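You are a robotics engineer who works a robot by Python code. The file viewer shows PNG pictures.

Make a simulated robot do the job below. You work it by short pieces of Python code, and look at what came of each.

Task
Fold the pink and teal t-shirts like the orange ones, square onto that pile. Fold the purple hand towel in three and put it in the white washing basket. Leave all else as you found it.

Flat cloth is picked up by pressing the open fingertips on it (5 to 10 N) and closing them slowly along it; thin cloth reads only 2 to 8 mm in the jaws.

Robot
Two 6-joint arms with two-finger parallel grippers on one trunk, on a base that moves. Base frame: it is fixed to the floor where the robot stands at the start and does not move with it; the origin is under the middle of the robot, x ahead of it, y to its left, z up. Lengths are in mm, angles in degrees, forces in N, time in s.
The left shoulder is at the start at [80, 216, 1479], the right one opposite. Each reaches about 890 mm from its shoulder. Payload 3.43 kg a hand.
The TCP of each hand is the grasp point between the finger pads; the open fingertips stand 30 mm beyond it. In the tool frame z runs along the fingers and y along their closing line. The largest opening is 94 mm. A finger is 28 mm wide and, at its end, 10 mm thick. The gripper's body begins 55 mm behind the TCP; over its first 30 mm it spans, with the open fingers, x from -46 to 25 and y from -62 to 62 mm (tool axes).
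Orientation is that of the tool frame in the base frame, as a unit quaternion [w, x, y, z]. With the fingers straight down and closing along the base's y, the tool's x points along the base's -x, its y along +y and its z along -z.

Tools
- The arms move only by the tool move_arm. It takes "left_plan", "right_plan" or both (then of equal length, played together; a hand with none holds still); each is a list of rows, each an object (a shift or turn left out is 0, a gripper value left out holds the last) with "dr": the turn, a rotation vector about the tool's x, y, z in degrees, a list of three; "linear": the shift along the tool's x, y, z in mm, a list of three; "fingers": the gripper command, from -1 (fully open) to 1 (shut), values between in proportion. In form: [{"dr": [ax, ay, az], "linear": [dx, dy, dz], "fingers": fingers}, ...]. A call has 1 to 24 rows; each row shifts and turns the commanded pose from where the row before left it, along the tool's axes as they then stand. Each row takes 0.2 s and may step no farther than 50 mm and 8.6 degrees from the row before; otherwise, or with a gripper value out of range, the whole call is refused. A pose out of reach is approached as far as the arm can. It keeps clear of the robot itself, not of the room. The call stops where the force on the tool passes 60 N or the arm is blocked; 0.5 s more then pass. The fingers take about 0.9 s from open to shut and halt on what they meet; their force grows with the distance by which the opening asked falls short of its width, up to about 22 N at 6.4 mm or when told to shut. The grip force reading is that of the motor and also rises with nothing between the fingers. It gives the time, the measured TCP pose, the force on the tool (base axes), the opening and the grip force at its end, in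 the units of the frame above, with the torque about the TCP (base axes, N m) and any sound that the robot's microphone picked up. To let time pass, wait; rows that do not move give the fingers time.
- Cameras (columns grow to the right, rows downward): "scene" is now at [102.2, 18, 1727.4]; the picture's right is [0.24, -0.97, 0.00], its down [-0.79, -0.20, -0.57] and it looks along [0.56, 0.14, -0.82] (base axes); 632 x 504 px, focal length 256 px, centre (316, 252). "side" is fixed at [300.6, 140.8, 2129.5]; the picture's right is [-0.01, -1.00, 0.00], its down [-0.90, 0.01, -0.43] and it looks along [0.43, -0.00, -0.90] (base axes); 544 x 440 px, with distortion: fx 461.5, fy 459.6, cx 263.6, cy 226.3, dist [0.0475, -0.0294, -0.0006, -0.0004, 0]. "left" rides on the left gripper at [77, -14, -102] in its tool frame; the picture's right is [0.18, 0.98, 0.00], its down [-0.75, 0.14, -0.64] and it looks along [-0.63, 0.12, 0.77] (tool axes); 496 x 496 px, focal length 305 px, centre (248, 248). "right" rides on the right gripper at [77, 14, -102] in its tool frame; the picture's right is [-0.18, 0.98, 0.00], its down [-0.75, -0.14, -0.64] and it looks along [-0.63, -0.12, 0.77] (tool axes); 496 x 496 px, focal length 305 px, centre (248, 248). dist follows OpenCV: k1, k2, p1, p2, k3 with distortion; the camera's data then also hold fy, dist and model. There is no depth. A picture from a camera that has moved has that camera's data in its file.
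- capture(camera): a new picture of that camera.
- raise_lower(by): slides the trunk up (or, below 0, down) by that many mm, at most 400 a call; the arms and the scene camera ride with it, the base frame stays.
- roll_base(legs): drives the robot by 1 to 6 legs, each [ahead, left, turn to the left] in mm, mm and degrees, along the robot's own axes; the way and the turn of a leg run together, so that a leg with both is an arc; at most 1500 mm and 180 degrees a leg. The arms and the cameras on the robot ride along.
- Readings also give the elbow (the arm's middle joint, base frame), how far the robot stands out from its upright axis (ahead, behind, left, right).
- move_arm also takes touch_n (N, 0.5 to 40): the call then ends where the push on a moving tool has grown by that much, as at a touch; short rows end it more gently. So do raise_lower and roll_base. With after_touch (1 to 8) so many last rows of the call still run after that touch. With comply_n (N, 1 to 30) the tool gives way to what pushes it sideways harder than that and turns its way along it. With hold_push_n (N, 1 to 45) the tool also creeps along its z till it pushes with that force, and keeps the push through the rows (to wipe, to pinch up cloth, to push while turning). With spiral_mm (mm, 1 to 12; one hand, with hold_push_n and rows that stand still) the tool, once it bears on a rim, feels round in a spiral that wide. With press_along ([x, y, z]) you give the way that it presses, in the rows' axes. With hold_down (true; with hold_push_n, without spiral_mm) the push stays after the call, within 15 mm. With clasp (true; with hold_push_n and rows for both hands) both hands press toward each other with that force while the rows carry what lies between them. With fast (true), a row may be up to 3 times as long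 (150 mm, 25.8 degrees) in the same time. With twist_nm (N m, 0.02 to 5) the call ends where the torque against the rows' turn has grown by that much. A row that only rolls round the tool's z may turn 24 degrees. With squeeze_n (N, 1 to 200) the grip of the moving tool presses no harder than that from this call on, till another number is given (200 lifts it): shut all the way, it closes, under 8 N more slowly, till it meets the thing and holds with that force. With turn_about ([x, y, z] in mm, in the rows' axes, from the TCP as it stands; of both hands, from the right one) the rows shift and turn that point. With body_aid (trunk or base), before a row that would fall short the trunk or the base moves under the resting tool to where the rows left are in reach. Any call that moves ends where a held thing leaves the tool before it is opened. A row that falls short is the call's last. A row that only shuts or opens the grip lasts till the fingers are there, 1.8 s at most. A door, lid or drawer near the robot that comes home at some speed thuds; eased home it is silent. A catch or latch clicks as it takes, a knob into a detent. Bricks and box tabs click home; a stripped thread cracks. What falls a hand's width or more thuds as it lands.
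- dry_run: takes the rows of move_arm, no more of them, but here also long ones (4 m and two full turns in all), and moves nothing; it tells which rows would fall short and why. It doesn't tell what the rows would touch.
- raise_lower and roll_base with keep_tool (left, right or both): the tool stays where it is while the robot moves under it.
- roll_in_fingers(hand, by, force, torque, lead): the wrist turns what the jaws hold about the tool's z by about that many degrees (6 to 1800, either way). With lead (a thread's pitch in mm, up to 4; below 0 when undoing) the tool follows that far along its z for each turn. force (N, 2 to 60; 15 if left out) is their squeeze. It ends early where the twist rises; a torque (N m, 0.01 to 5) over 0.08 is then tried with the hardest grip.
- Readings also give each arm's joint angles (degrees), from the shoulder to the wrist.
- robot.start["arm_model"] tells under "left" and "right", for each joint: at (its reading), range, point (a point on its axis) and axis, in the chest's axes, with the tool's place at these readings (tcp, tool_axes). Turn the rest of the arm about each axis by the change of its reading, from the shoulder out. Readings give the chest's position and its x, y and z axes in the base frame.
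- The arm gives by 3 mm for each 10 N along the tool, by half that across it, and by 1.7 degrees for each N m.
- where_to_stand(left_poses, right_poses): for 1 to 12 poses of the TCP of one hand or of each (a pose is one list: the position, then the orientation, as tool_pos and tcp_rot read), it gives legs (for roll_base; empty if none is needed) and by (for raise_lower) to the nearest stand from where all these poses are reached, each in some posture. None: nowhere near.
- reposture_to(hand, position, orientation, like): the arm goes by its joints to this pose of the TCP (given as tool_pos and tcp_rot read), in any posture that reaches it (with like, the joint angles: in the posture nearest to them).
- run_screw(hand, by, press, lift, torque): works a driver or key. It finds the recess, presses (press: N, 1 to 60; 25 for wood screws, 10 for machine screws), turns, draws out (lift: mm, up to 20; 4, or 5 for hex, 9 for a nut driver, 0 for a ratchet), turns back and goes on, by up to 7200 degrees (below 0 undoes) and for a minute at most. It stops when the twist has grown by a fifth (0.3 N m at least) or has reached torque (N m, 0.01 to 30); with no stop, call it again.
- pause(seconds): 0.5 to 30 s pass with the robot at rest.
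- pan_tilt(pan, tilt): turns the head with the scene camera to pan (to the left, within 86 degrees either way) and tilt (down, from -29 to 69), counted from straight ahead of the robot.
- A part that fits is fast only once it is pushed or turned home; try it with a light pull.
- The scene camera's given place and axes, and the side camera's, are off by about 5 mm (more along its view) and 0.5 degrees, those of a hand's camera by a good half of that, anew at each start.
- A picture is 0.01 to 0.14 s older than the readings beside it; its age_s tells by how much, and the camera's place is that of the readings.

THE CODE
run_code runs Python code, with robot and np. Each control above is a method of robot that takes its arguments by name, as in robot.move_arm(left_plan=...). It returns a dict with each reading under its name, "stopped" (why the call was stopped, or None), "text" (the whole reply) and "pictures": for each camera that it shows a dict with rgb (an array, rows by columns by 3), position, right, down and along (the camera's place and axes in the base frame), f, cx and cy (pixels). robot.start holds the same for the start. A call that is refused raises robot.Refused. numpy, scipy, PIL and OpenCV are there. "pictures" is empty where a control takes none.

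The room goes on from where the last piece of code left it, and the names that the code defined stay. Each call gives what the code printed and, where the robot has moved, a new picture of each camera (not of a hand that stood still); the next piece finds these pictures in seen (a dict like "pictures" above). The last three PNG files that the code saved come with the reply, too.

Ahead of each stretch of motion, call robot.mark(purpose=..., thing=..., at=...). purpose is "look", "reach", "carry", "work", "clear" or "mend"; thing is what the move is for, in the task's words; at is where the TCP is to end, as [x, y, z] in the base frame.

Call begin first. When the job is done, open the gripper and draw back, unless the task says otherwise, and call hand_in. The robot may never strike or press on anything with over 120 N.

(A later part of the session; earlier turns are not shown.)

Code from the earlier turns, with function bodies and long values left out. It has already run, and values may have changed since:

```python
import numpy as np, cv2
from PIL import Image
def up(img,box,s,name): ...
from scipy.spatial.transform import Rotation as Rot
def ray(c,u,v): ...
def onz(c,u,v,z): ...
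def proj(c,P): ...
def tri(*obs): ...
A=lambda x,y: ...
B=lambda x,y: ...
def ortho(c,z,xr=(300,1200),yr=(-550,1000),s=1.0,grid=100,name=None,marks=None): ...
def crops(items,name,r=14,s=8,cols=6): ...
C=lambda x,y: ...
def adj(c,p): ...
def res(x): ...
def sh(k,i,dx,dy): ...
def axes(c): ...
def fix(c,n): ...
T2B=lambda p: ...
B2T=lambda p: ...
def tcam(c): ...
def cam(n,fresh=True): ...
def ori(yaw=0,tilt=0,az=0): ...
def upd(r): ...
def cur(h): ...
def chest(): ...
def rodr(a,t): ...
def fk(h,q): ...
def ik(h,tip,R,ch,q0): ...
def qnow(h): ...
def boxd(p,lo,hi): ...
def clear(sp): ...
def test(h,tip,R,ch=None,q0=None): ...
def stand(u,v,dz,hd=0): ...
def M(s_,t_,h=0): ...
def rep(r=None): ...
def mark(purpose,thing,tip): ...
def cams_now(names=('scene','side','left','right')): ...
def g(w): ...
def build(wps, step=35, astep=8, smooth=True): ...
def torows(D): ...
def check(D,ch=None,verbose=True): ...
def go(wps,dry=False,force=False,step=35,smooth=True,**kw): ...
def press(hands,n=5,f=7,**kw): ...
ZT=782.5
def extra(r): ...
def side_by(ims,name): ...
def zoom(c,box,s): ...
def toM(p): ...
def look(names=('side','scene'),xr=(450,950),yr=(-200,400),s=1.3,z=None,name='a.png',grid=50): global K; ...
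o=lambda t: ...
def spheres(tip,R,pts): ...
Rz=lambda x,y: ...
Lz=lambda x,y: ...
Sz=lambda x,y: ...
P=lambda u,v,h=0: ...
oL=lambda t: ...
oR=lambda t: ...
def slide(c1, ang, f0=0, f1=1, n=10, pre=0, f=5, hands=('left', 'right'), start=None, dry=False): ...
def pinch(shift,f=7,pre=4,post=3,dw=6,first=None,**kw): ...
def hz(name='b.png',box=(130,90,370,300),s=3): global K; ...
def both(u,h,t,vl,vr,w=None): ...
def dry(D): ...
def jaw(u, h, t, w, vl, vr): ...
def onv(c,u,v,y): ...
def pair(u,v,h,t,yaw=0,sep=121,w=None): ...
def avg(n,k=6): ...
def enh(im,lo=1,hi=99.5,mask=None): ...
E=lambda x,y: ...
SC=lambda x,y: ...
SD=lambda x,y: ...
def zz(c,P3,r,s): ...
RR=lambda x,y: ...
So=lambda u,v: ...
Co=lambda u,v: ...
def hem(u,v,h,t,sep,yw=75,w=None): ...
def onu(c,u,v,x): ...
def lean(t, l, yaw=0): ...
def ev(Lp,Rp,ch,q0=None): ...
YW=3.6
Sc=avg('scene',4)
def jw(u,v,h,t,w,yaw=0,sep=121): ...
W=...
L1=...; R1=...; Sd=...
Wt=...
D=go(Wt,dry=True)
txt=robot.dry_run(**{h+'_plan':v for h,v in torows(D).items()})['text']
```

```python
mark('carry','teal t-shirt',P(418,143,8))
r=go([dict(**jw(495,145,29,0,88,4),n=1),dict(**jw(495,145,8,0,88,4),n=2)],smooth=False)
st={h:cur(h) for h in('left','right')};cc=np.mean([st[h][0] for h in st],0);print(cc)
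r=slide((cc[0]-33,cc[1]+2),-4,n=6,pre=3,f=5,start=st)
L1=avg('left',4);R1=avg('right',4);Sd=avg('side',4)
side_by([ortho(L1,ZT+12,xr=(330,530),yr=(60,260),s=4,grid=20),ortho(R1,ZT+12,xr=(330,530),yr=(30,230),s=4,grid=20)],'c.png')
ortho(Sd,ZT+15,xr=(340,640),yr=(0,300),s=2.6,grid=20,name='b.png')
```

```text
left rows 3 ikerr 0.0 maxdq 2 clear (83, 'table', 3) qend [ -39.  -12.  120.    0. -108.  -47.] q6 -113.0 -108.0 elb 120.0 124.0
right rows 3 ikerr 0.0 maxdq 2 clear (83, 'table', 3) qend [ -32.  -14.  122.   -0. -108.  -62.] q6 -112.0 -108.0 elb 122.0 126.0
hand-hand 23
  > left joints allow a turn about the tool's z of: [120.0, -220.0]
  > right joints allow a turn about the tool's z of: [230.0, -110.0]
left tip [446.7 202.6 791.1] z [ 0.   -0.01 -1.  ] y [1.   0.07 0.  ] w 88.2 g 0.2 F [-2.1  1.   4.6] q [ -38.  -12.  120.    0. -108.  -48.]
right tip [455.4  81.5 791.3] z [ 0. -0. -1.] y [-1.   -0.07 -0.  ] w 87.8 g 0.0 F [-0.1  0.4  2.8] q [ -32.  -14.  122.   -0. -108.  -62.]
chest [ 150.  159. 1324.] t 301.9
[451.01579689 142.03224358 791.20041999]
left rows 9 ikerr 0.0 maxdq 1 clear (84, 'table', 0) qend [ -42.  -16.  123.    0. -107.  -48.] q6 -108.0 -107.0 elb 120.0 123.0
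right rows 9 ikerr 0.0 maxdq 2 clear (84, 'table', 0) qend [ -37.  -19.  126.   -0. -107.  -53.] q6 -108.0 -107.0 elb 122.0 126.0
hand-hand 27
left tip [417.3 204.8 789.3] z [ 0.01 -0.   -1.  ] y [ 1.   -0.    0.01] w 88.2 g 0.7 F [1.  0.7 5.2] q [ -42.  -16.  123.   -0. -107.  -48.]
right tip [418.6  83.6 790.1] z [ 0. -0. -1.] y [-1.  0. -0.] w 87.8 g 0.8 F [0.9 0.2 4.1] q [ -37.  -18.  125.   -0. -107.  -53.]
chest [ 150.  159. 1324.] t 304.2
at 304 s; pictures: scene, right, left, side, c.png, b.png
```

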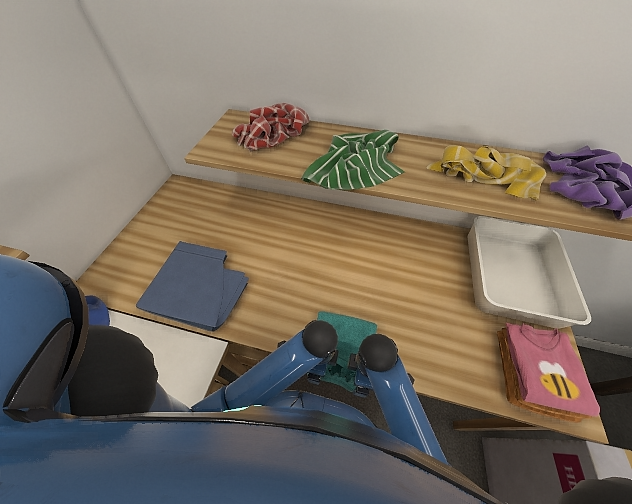

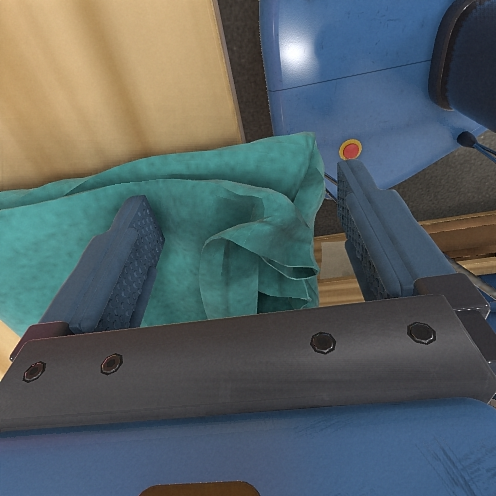

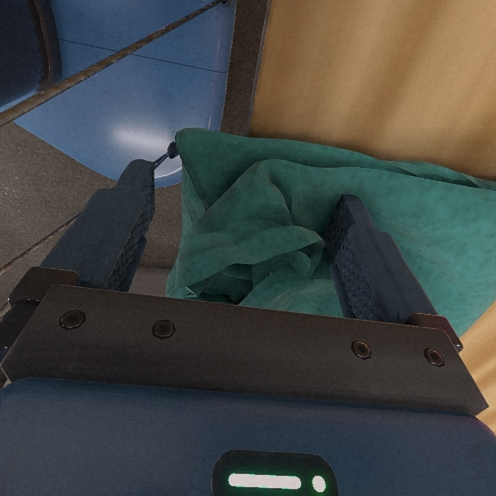

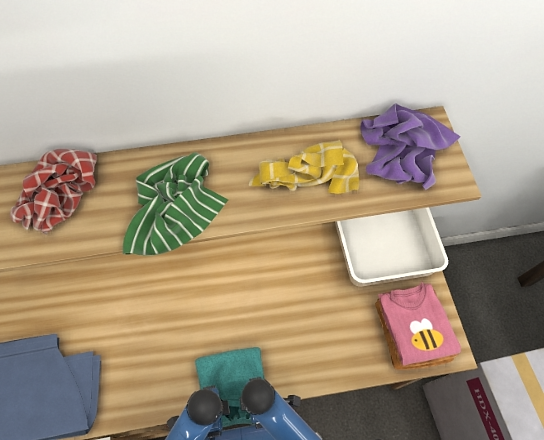

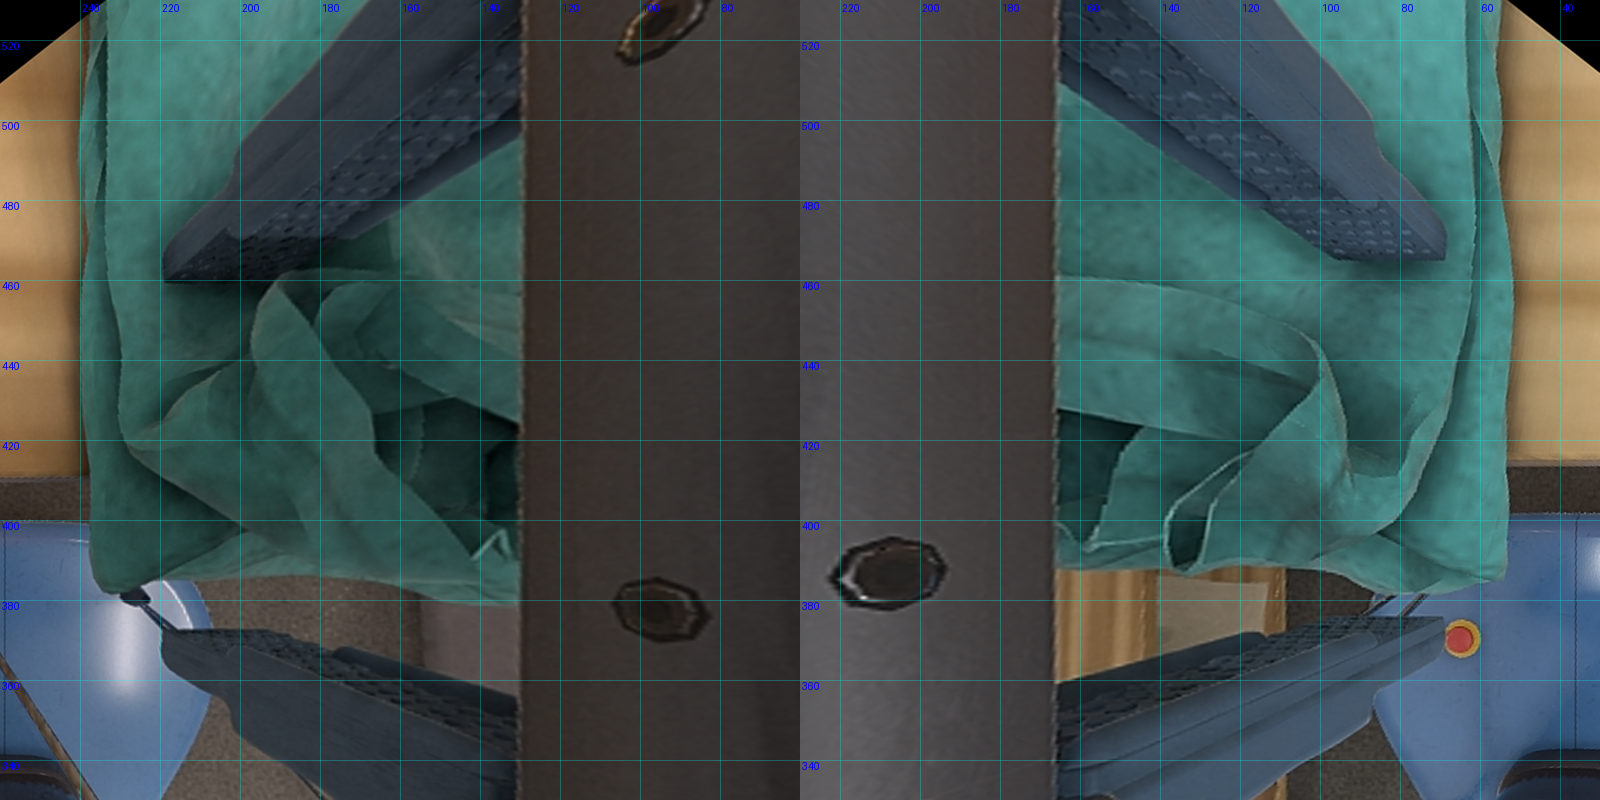

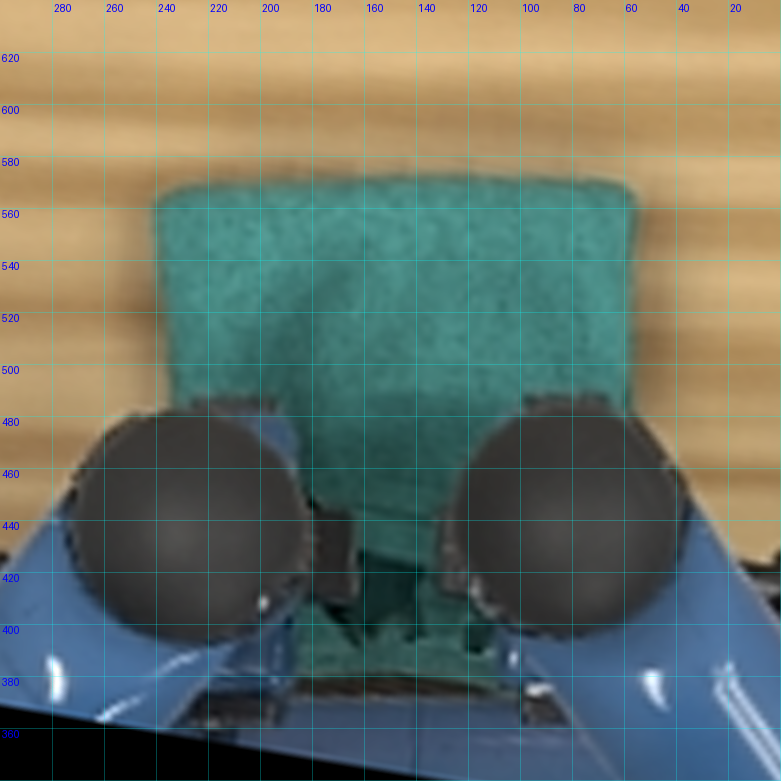

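```python
def jl(u,v,h,t,w,sep,l):
    c,s_=np.cos(np.radians(t)),np.sin(np.radians(t));u-=c*w/2;h-=s_*w/2
    return dict(left=(P(u,v+sep/2,h),Rot.from_euler('x',-l,degrees=True)*ori(-90,t),w),right=(P(u,v-sep/2,h),Rot.from_euler('x',l,degrees=True)*ori(90,t),w))
W=[dict(**jl(464,145,26,0,88,116,3),n=2),dict(**jl(472,146,31,0,88,90,12),n=2),dict(**jl(470,146,23,0,88,86,13),n=1),dict(**jl(432,146,22,0,88,86,13),n=4)]
mark('work','teal t-shirt',P(352,146,20))
D=go(W+[dict(**jl(396,146,19,0,88,90,12),n=3)],dry=True);txt=robot.dry_run(**{h+'_plan':v for h,v in torows(D).items()})['text'];print(txt)
if 'every row' in txt:
    r=go(W)
    L1=avg('left',4);R1=avg('right',4);Sd=avg('side',4)
    side_by([enh(zoom(c,(60,60,460,360),2.2)) for c in (L1,R1)],'c.png')
    ortho(Sd,ZT+15,xr=(340,640),yr=(0,300),s=2.6,grid=20,name='b.png')
```

```text
left rows 12 ikerr 0.0 maxdq 4 clear (82, 'table', 0) qend [-48. -28. 132.   8. -96. -41.] q6 -109.0 -96.0 elb 123.0 132.0
right rows 12 ikerr 0.0 maxdq 4 clear (83, 'table', 0) qend [-42. -31. 134.   9. -95. -47.] q6 -108.0 -95.0 elb 125.0 134.0
hand-hand 25
every row is in reach
left rows 9 ikerr 0.0 maxdq 4 clear (82, 'table', 0) qend [-40. -23. 130.  10. -98. -48.] q6 -109.0 -98.0 elb 123.0 130.0
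right rows 9 ikerr 0.0 maxdq 4 clear (83, 'table', 0) qend [-34. -26. 132.  11. -98. -54.] q6 -108.0 -98.0 elb 125.0 132.0
hand-hand 25
  > left joints allow a turn about the tool's z of: [120.0, -220.0]
  > right joints allow a turn about the tool's z of: [220.0, -110.0]
left tip [388.3 188.9 804.2] z [-0.01 -0.23 -0.97] y [ 1.    0.   -0.01] w 87.8 g 0.1 F [0.8 1.9 1.6] q [-40. -23. 130.  10. -99. -48.]
right tip [387.3 102.5 802.7] z [-0.    0.23 -0.97] y [-1.  0.  0.] w 87.5 g 0.1 F [ 0.1 -0.9  2.1] q [-34. -26. 132.  11. -98. -54.]
chest [ 151.  159. 1324.] t 306.7
at 307 s; pictures: scene, right, left, side, c.png, b.png
```

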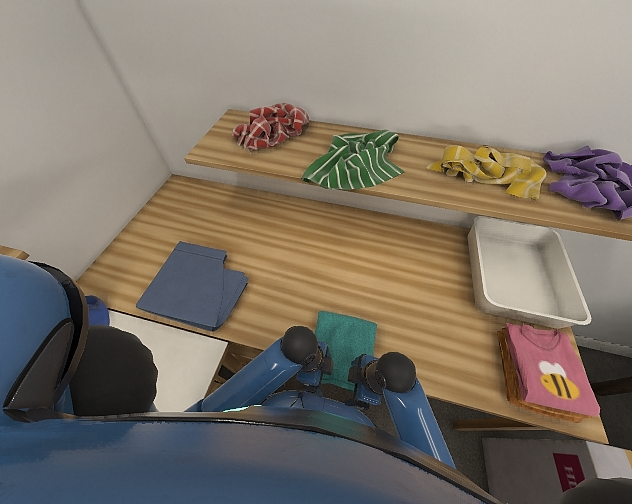

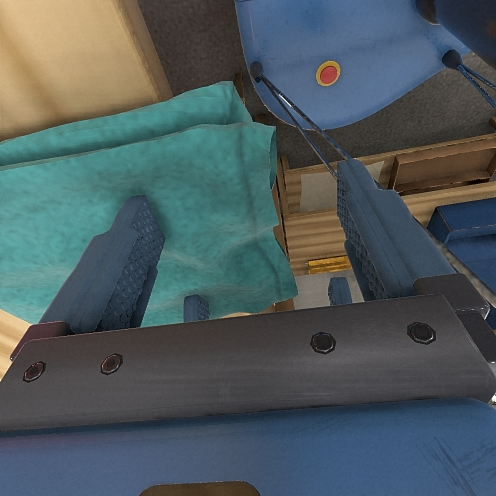

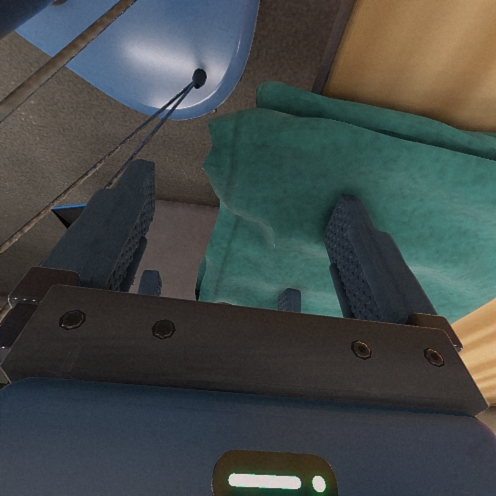

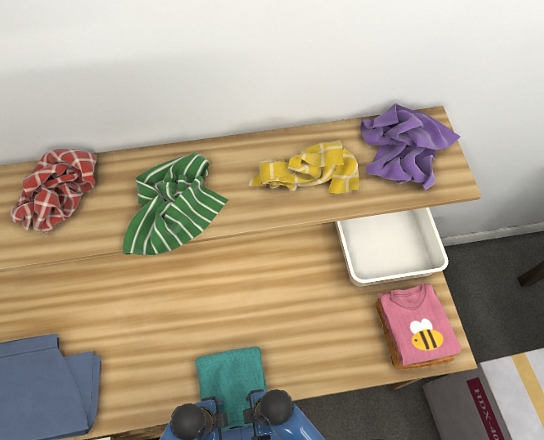

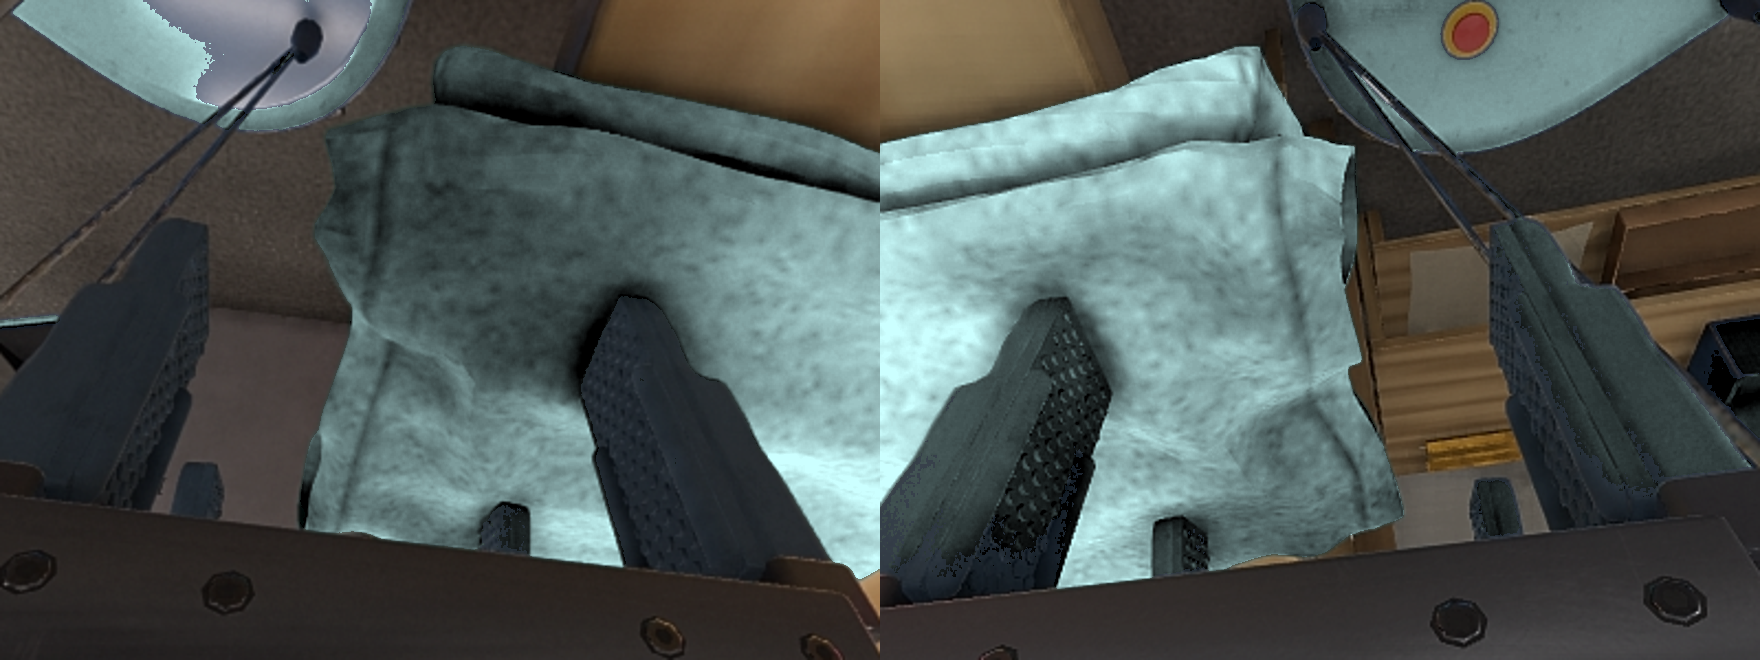

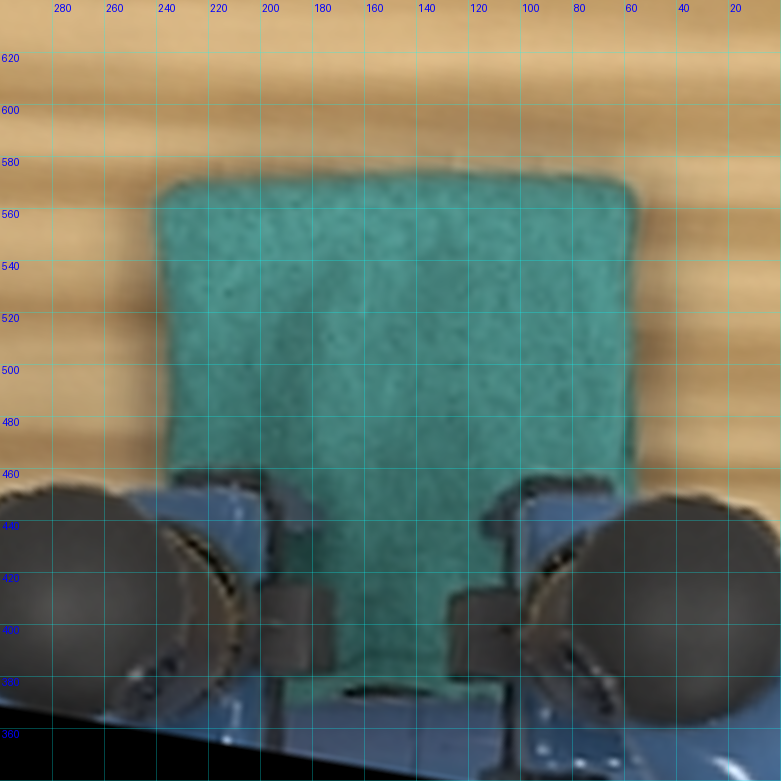

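```python
Sd=avg('side',6);Sc=avg('scene',6)
side_by([ortho(c,ZT+52,xr=(400,720),yr=(-560,-240),s=2.7,grid=20) for c in (Sd,Sc)],'a.png')
c0,cR=chest()
def chk(pl,ch):
    q0={'left':np.array([-40,-10,120,0,-90,-45.]),'right':np.array([-40,-10,120,0,-90,-45.])}
    for w in pl:
        o_,hh=ev(w['left'][:2],w['right'][:2],ch,q0);q0={h:o_[h][0] for h in o_}
        print(w['left'][0].round(),hh,o_['left'][:3],o_['right'][1])
chk([jw(410,147,17,72,88),jw(410,147,17,72,9),pair(420,147,70,61),pair(445,147,150,45),pair(452,147,165,36)],(c0+[-150,0,0],cR))
print()
for z in (1424,1460):
  chk([pair(544,-394,265,36),pair(470,-394,250,24),pair(441,-394,226,16),pair(478,-394,201,14),pair(520,-394,188,10),pair(566,-394,145,4),pair(600,-394,100,-2),pair(610,-394,80,-7)],(np.array([92,-287,z]),cR))
```

```text
[396. 208. 758.] 25 (array([-61., -21.,  91., -81., -58.,  12.]), np.float64(0.0), (86, 'table')) 0.0
[409. 208. 795.] 25 (array([-58., -22.,  99., -77., -56.,   4.]), np.float64(0.0), (90, 'table')) 0.0
[420. 208. 852.] 25 (array([-51., -23., 118., -52., -60., -26.]), np.float64(0.0), (106, 'table')) 0.0
[445. 208. 932.] 25 (array([-40., -10., 133., -27., -85., -57.]), np.float64(0.0), (177, 'table')) 0.0
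[452. 208. 948.] 25 (array([-36.,  -3., 133., -20., -99., -63.]), np.float64(0.0), (201, 'table')) 0.0

[ 544. -334. 1048.] 25 (array([ -48.,    7.,  122.,  -27., -101.,  -53.]), np.float64(0.0), (232, 'shelf')) 0.0
[ 470. -334. 1032.] 25 (array([ -52.,    5.,  126.,  -21., -114.,  -49.]), np.float64(0.0), (280, 'shelf')) 0.0
[ 441. -334. 1008.] 25 (array([ -52.,    4.,  125.,  -14., -115.,  -46.]), np.float64(14.6), (288, 'table')) 0.0
[ 478. -334.  984.] 25 (array([ -46.,    6.,  117.,  -11., -113.,  -49.]), np.float64(0.0), (251, 'shelf')) 0.0
[ 520. -334.  970.] 25 (array([ -40.,   12.,  108.,   -7., -112.,  -53.]), np.float64(0.0), (202, 'shelf')) 0.0
[ 566. -334.  928.] 25 (array([ -35.,   18.,   91.,   -2., -106.,  -56.]), np.float64(0.0), (141, 'basket')) 0.0
[ 600. -334.  882.] 25 (array([-31.,  26.,  72.,   1., -99., -59.]), np.float64(0.0), (77, 'basket')) 0.0
[ 610. -334.  862.] 25 (array([-29.,  31.,  59.,   3., -96., -60.]), np.float64(0.0), (49, 'basket')) 0.0
[ 544. -334. 1048.] 25 (array([-48.,   4., 118., -26., -95., -50.]), np.float64(0.0), (232, 'shelf')) 0.0
[ 470. -334. 1032.] 25 (array([ -52.,    2.,  123.,  -20., -108.,  -47.]), np.float64(0.0), (280, 'shelf')) 0.0
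[ 441. -334. 1008.] 25 (array([ -52.,    1.,  121.,  -13., -111.,  -44.]), np.float64(0.0), (288, 'table')) 0.0
[ 478. -334.  984.] 25 (array([ -46.,    4.,  113.,  -11., -107.,  -48.]), np.float64(0.0), (251, 'shelf')) 0.0
[ 520. -334.  970.] 25 (array([ -40.,   10.,  104.,   -7., -106.,  -52.]), np.float64(0.0), (202, 'shelf')) 0.0
[ 566. -334.  928.] 25 (array([ -35.,   17.,   86.,   -2., -100.,  -56.]), np.float64(0.0), (141, 'basket')) 0.0
[ 600. -334.  882.] 25 (array([-31.,  26.,  65.,   1., -93., -59.]), np.float64(0.0), (77, 'basket')) 0.0
[ 610. -334.  862.] 25 (array([-29.,  32.,  50.,   3., -89., -61.]), np.float64(0.0), (49, 'basket')) 0.0
at 307 s; pictures: a.png
```

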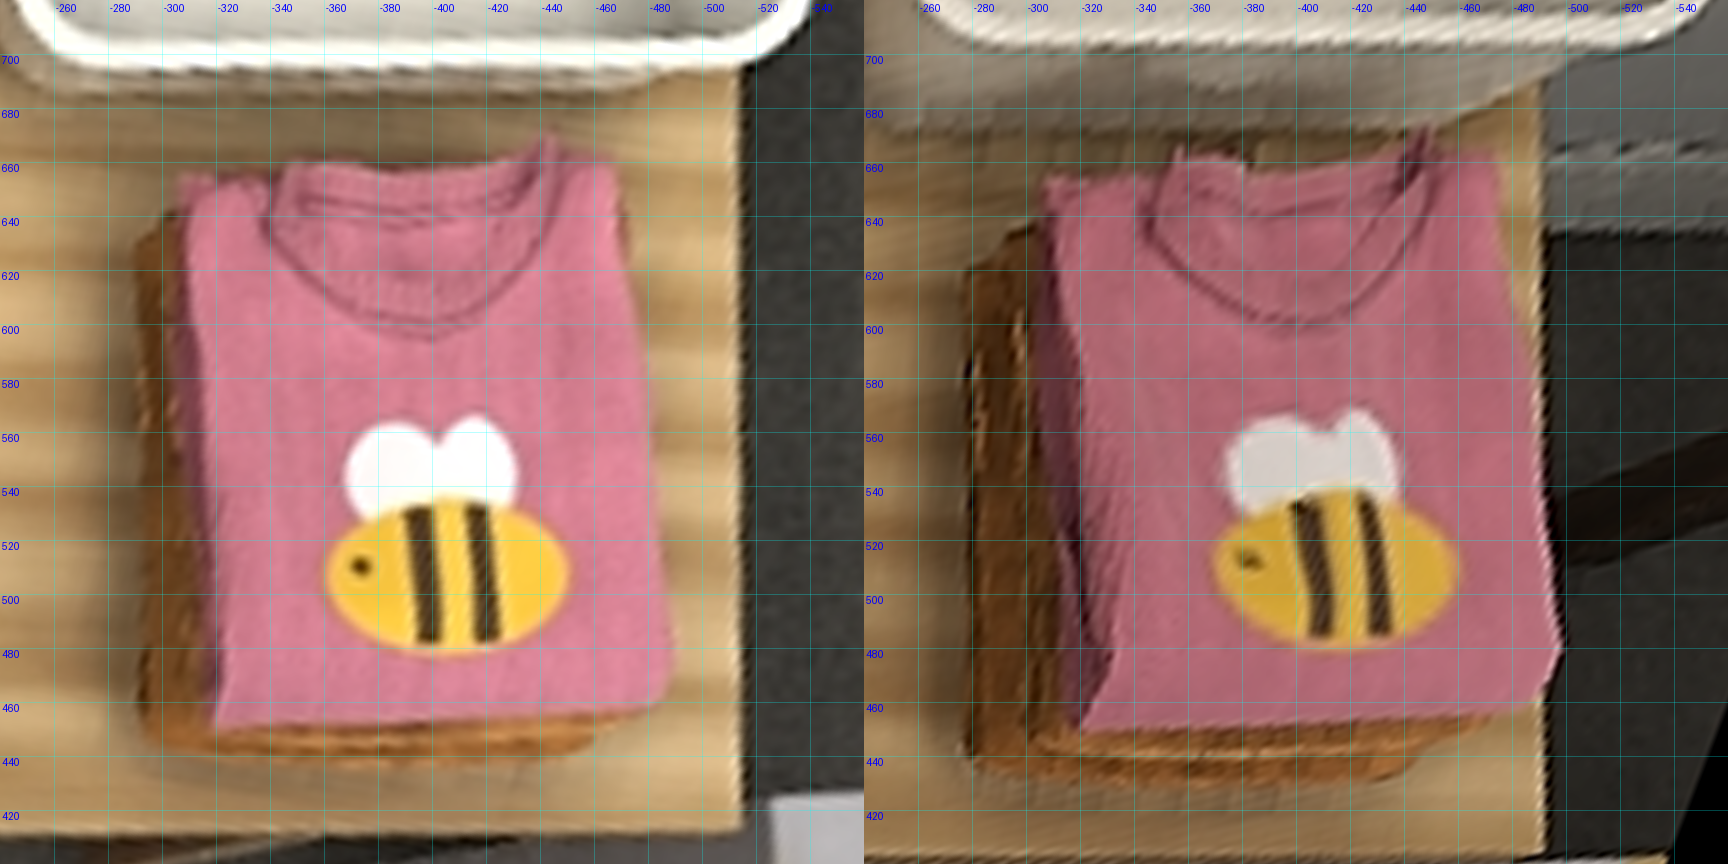

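```python
def tri_o(cA,pA,cB,pB,z):
    a=proj(cA,np.array([[pA[0],pA[1],z]]))[0];b=proj(cB,np.array([[pB[0],pB[1],z]]))[0]
    p,e=tri((cA,*a),(cB,*b));return (p-[0,0,ZT]).round(1),e
def opx(x,y,xr,yr,s): return (xr[1]-y/s,yr[1]-x/s)
xr,yr,s=(400,720),(-560,-240),2.7
for nm,a,b in [('eye',(361,567),(1249,560)),('notch',(438,443),(1327,433)),('collar',(430,339),(1305,323)),('bee r',(570,572),(1460,566)),('stripe bot',(430,643),(1322,638)),('nl corner',(214,726),(1079,727)),('fl corner',(184,175),(1044,177))]:
    print(nm,tri_o(Sd,opx(*a,xr,yr,s),Sc,opx(b[0]-864,b[1],xr,yr,s),ZT+52))
print(Sd['position'],Sc['position'])
p=proj(Sc,np.array([[560,-400,ZT+50]]))[0];zoom(Sc,(int(p[0]-70),int(p[1]-70),min(632,int(p[0]+70)),int(p[1]+70)),6).save('a.png')
```

```text
eye (array([ 506.1, -366.7,   72.5]), [0.8, 0.8])
notch (array([ 551.5, -394.5,   73. ]), [0.6, 0.6])
collar (array([ 592.6, -393.2,   65.9]), [1.5, 1.5])
bee r (array([ 504.3, -443.1,   71.9]), [0.9, 0.9])
stripe bot (array([ 477.8, -391.1,   74.6]), [1.2, 1.2])
nl corner (array([ 450.8, -319.2,   52.6]), [0.2, 0.2])
fl corner (array([ 656.1, -309.1,   48.5]), [0.2, 0.2])
[ 316.63602483   93.56090686 2132.11075961] [ 256.52596442  176.23061056 1571.19986593]
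at 307 s; pictures: a.png
```

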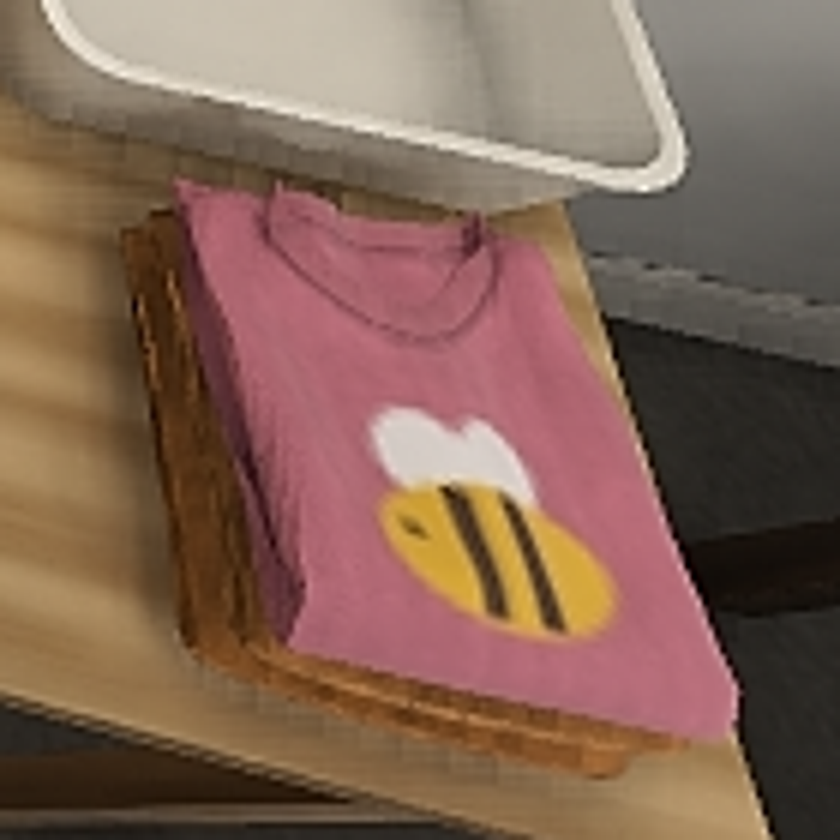

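```python
mark('reach','teal t-shirt',P(400,147,0))
r=go([dict(**jl(430,147,42,0,88,116,2),n=2)])
r=upd(robot.roll_base(legs=[[-150,0,0]]));extra(r);rep(r)
W=[jw(345,147,30,36,88),jw(378,147,30,60,88),jw(405,147,28,72,88)]
D=go(W,dry=True);txt=robot.dry_run(**{h+'_plan':v for h,v in torows(D).items()})['text'];print(txt)
```

```text
left rows 2 ikerr 0.0 maxdq 6 clear (96, 'table', 0) qend [ -46.  -19.  132.    1. -112.  -43.] q6 -112.0 -99.0 elb 130.0 132.0
right rows 2 ikerr 0.0 maxdq 6 clear (94, 'table', 0) qend [ -42.  -22.  134.    2. -111.  -48.] q6 -111.0 -98.0 elb 132.0 134.0
hand-hand 34
  > left joints allow a turn about the tool's z of: [120.0, -210.0]
  > right joints allow a turn about the tool's z of: [220.0, -120.0]
left tip [386.1 205.4 824.9] z [-0.   -0.04 -1.  ] y [ 1. -0. -0.] w 87.8 g 0.1 F [-1.1  0.6  1.9] q [ -46.  -19.  132.    2. -112.  -44.]
right tip [385.8  89.5 825.2] z [-0.    0.03 -1.  ] y [-1. -0.  0.] w 87.5 g 0.1 F [-1.1 -0.6  0.5] q [ -42.  -22.  134.    2. -111.  -48.]
chest [ 151.  159. 1324.] t 308.2
left tip [230.3 204.8 825.8] z [ 0.01 -0.04 -1.  ] y [ 1.   -0.    0.01] w 87.8 g 0.1 F [-0.1  0.7 -0.2] q [ -46.  -19.  132.    2. -112.  -44.]
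right tip [229.8  89.1 826.3] z [ 0.    0.03 -1.  ] y [-1.  0. -0.] w 87.5 g 0.0 F [-1.   0.3  1.6] q [ -42.  -22.  134.    2. -111.  -48.]
chest [  -7.  159. 1324.] t 309.4
left rows 10 ikerr 0.0 maxdq 11 clear (95, 'table', 10) qend [-61. -22.  94. -79. -58.  10.] q6 -111.0 -58.0 elb 94.0 132.0
right rows 10 ikerr 0.0 maxdq 11 clear (95, 'table', 10) qend [-57. -25.  95. -81. -54.  11.] q6 -111.0 -54.0 elb 95.0 134.0
hand-hand 25
left hand would fall short: row 7, 8, 9, 10 (row 7: the arm would meet the robot's body; short by 14.0 mm and 8.0 degrees; another posture of the arm reaches the last pose; with body_aid the robot looks for a place from which the rows are in reach)
at 309 s; pictures: scene, right, left, side
```

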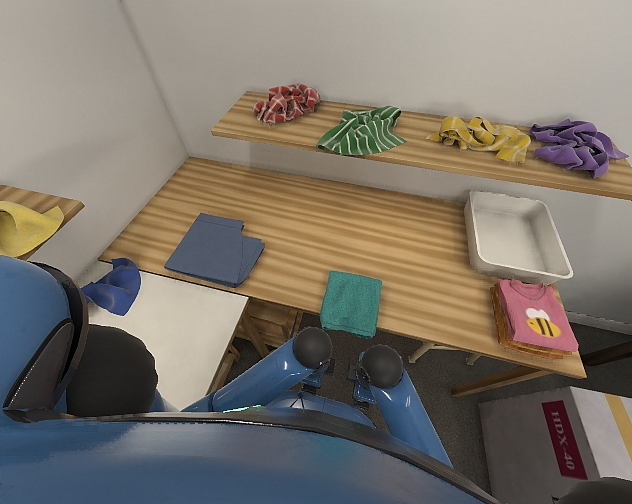

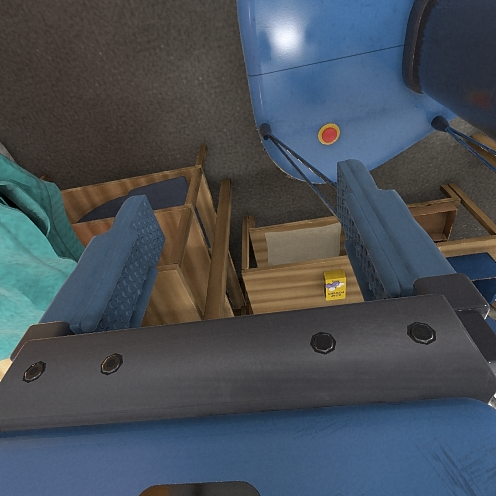

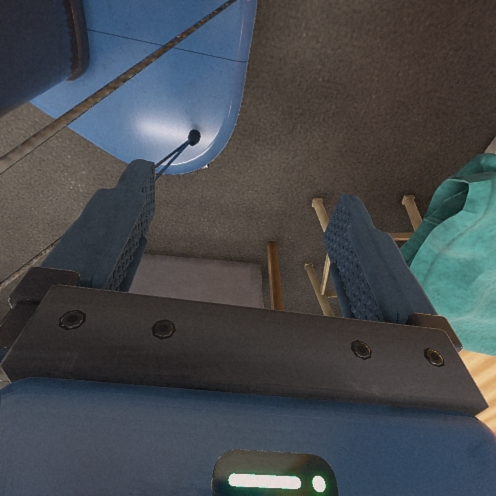

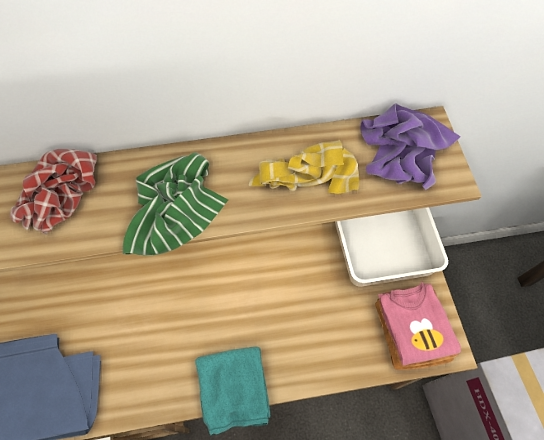

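```python
Sd=avg('side',6);Sc=avg('scene',6)
side_by([ortho(c,ZT+12,xr=(330,630),yr=(0,300),s=2.8,grid=20) for c in (Sd,Sc)],'a.png')
def toe(d,a,t):
    # toe both tools in by a degrees (about the closing line), about their tips
    out={}
    ax=np.array([np.cos(np.radians(t)),0,np.sin(np.radians(t))])
    for h,sg in(('left',-1),('right',1)):
        p,R,w=d[h];out[h]=(p,Rot.from_rotvec(np.radians(sg*a)*ax)*R,w)
    return out
print(toe(jw(405,147,28,72,88),6,72)['left'][1].apply([0,0,1]))
for a,t in((5,72),(8,72),(5,68)):
    W=[toe(jw(348,147,30,36,88),a*.6,36),toe(jw(382,147,30,58,88),a,58),toe(jw(408,147,26,t,88),a,t),toe(jw(410,147,17,t,9),a,t)]
    print('---',a,t);D=go(W,dry=True);print(robot.dry_run(**{h+'_plan':v for h,v in torows(D).items()})['text'])
```

```text
[ 0.94584653 -0.10452846 -0.30732417]
--- 5 72
left rows 11 ikerr 0.0 maxdq 13 clear (90, 'table', 11) qend [-53. -24. 100. -78. -46.   3.] q6 -111.0 -46.0 elb 95.0 132.0
right rows 11 ikerr 0.0 maxdq 15 clear (90, 'table', 11) qend [-48. -27. 102. -79. -41.   4.] q6 -111.0 -41.0 elb 96.0 134.0
hand-hand 33
every row is in reach
--- 8 72
left rows 11 ikerr 0.0 maxdq 15 clear (90, 'table', 11) qend [-50. -26. 101. -79. -40.   4.] q6 -111.0 -40.0 elb 95.0 132.0
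right rows 11 ikerr 0.0 maxdq 17 clear (90, 'table', 11) qend [-44. -28. 102. -81. -34.   4.] q6 -111.0 -34.0 elb 97.0 134.0
hand-hand 33
every row is in reach
--- 5 68
left rows 11 ikerr 0.0 maxdq 11 clear (92, 'table', 11) qend [-51. -25. 104. -70. -45.  -4.] q6 -111.0 -45.0 elb 98.0 132.0
right rows 11 ikerr 0.0 maxdq 12 clear (92, 'table', 11) qend [-46. -27. 105. -70. -40.  -5.] q6 -111.0 -40.0 elb 100.0 134.0
hand-hand 33
every row is in reach
at 309 s; pictures: scene, side, a.png
```

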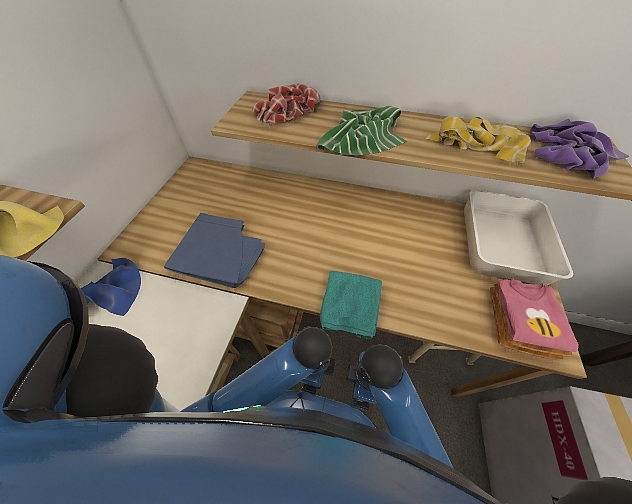

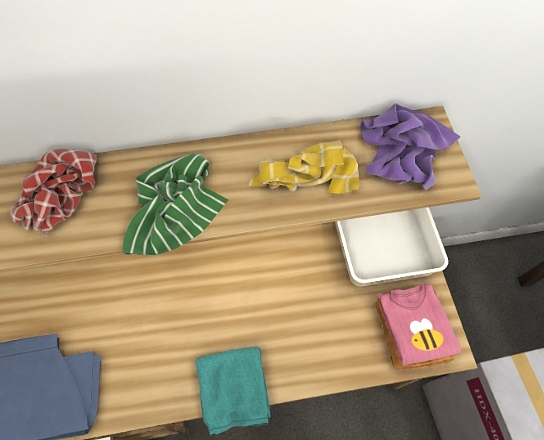

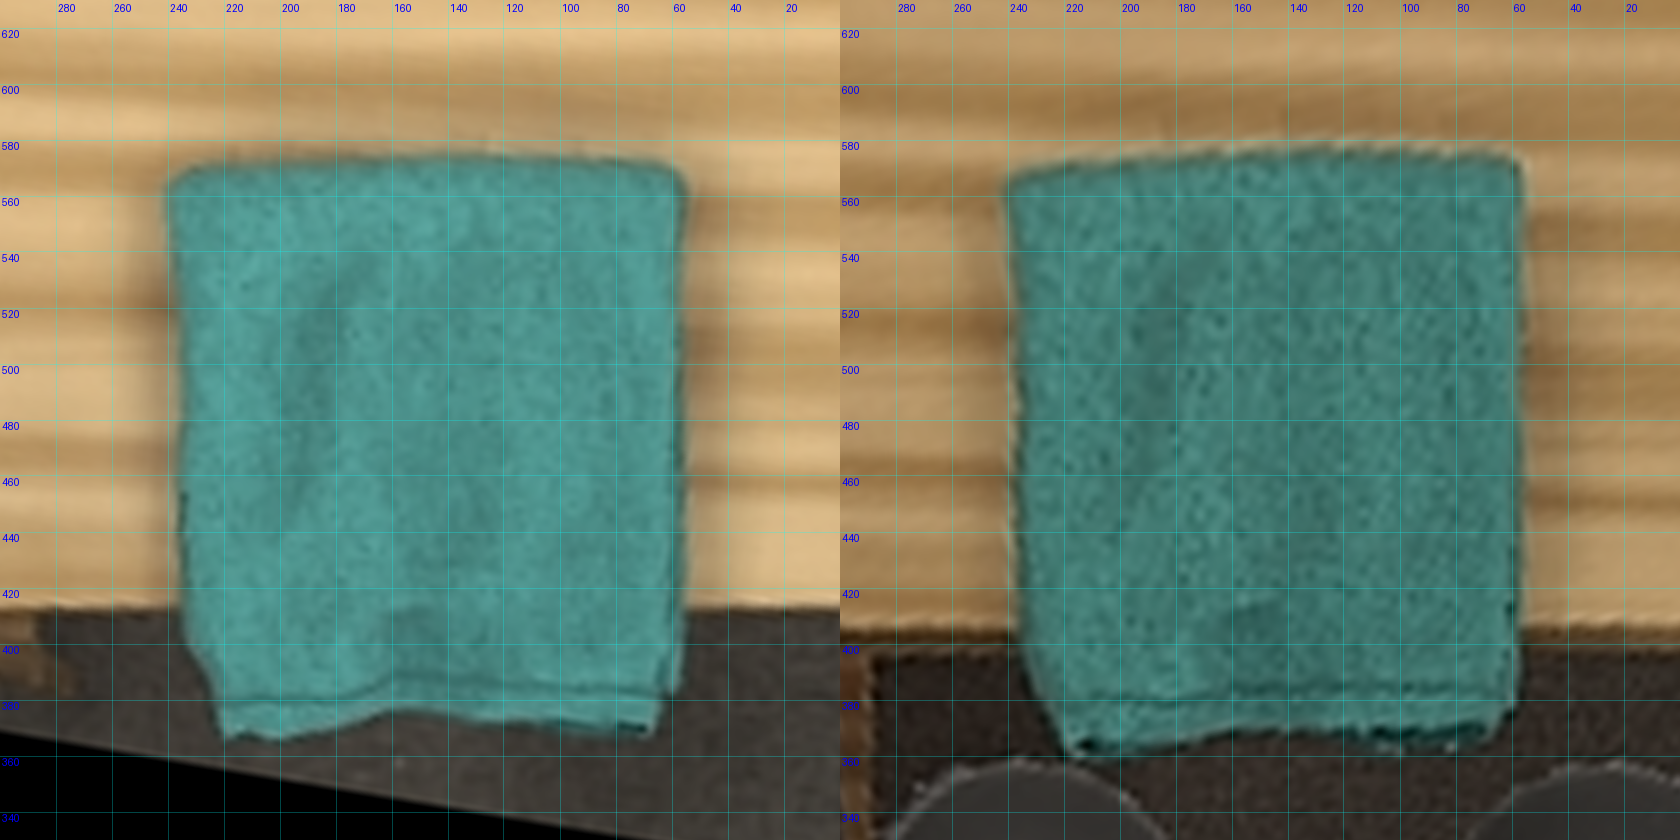

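```python
TO=5
W=[toe(jw(345,147,32,38,88),3,38),toe(jw(378,147,31,60,88),TO,60),toe(jw(406,147,28,72,88),TO,72)]
r=go(W)
L1=avg('left',4);R1=avg('right',4)
side_by([Image.fromarray(c['rgb']).resize((850,850),Image.BICUBIC) for c in (L1,R1)],'b.png')
```

```text
left rows 10 ikerr 0.0 maxdq 11 clear (95, 'table', 10) qend [-57. -24.  95. -82. -49.  11.] q6 -111.0 -49.0 elb 95.0 132.0
right rows 10 ikerr 0.0 maxdq 12 clear (95, 'table', 10) qend [-52. -27.  97. -84. -44.  12.] q6 -111.0 -44.0 elb 97.0 134.0
hand-hand 33
  > left joints allow a turn about the tool's z of: [180.0, -160.0]
  > right joints allow a turn about the tool's z of: [160.0, -180.0]
left tip [395.  207.7 766.9] z [ 0.94 -0.09 -0.32] y [ 0.32 -0.    0.95] w 87.8 g 0.0 F [-2.1  1.2  1. ] q [-57. -24.  95. -82. -49.  11.]
right tip [394.8  87.1 767.3] z [ 0.95  0.09 -0.31] y [-0.31 -0.   -0.95] w 87.5 g 0.1 F [ 0.2 -0.5  1.1] q [-52. -27.  97. -84. -44.  12.]
chest [  -2.  159. 1324.] t 311.9
at 312 s; pictures: scene, right, left, side, b.png
```

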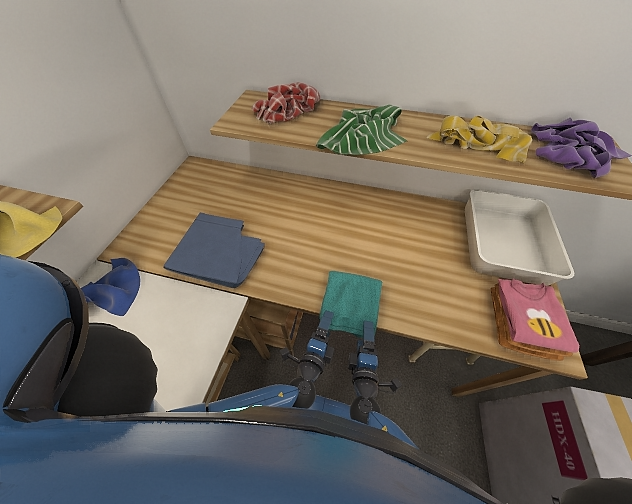

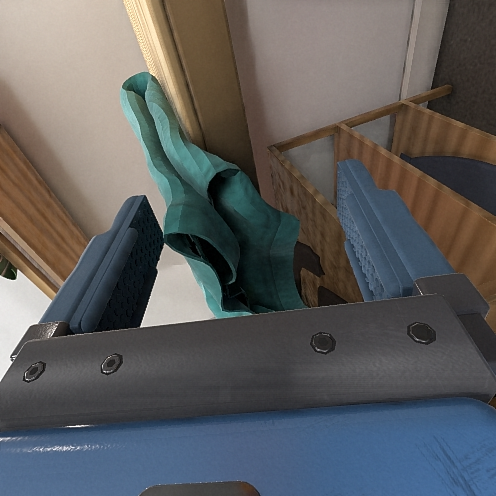

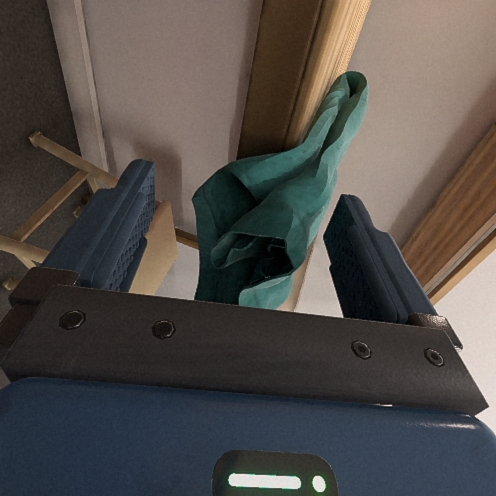

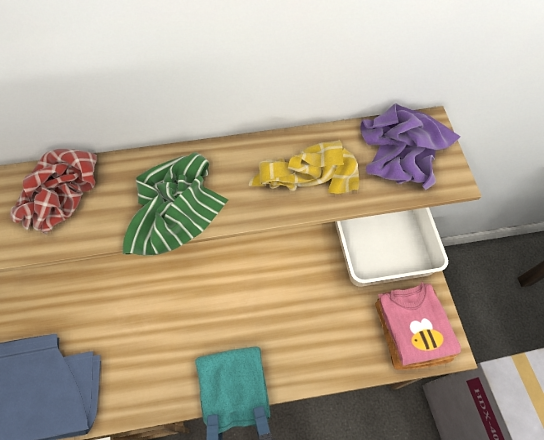

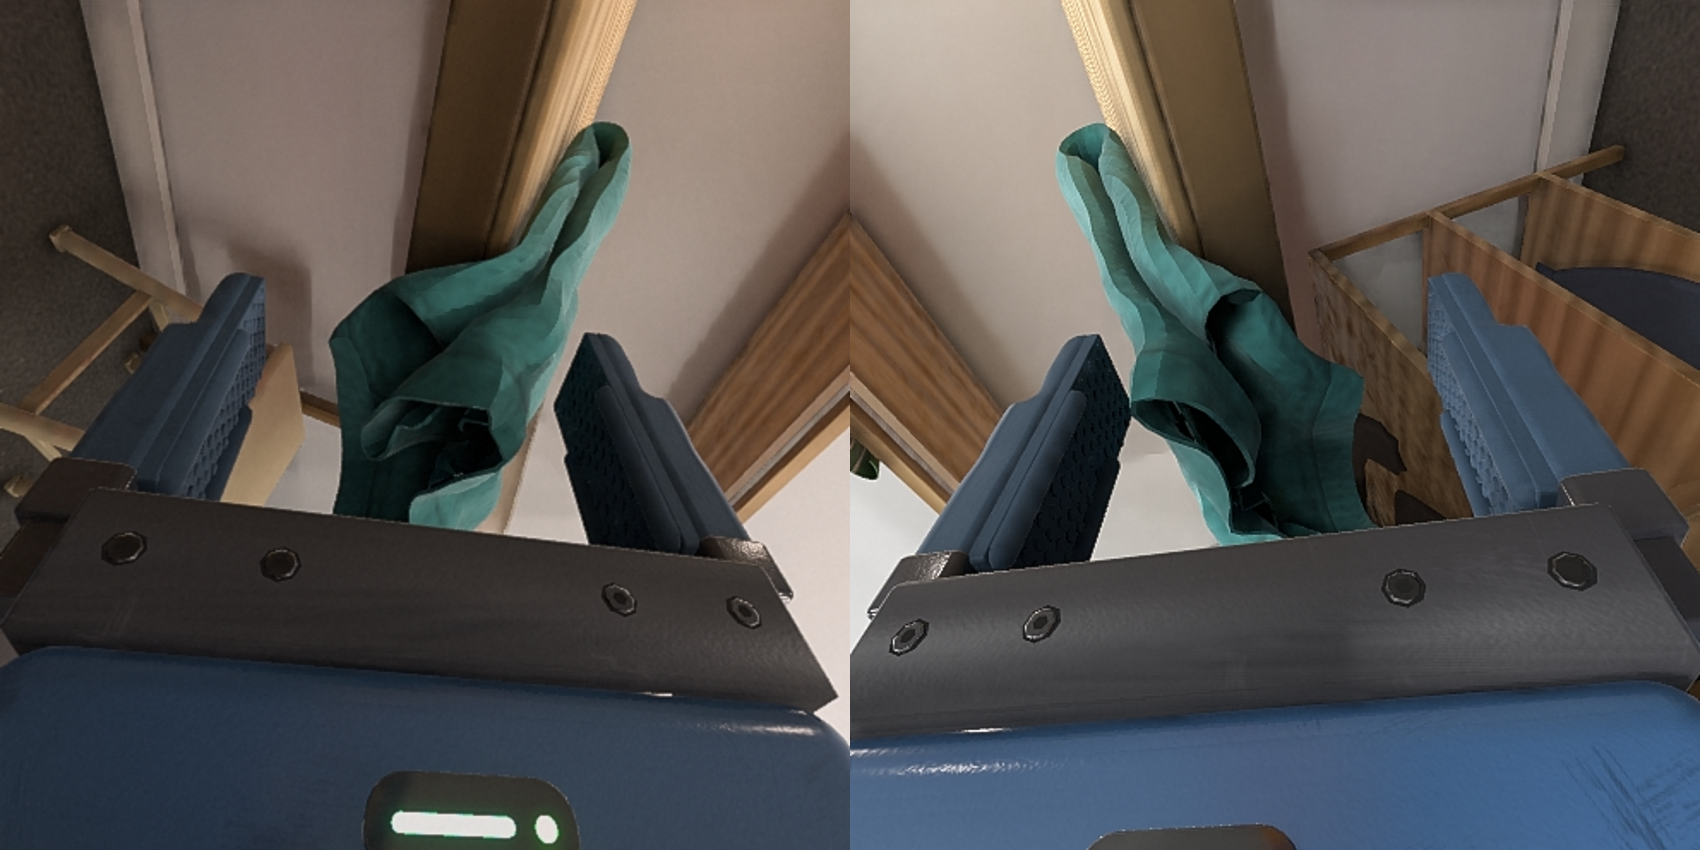

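```python
k=496/850
for nm,c,x,y,v in [('L collar tip',L1,330,342,196),('L shoulder',L1,392,278,232),('L root',L1,510,252,235),('L hem low',L1,365,455,190),('L hem corner',L1,485,405,222),('R collar tip',R1,513,378,96),('R shoulder',R1,410,292,60),('R hem',R1,284,402,68),('R hem low',R1,405,460,100),('table edge L',L1,545,60,270),('apron low L',L1,440,60,270)]:
    print(nm,(onv(c,x*k,y*k,v)-[0,0,ZT]).round())
print(tri((L1,330*k,342*k),(R1,522*k,528*k)))
```

```text
L collar tip [394. 196. -46.]
L shoulder [381. 232. -25.]
L root [409. 235.  -2.]
L hem low [361. 190. -19.]
L hem corner [361. 222.   7.]
R collar tip [378.  96. -34.]
R shoulder [378.  60. -11.]
R hem [366.  68.  24.]
R hem low [367. 100.   3.]
table edge L [463. 270. -14.]
apron low L [422. 270. -34.]
(array([393. , 197.6, 740.4]), [3.2, 3.2])
at 312 s; pictures: none, as the robot has not moved
```

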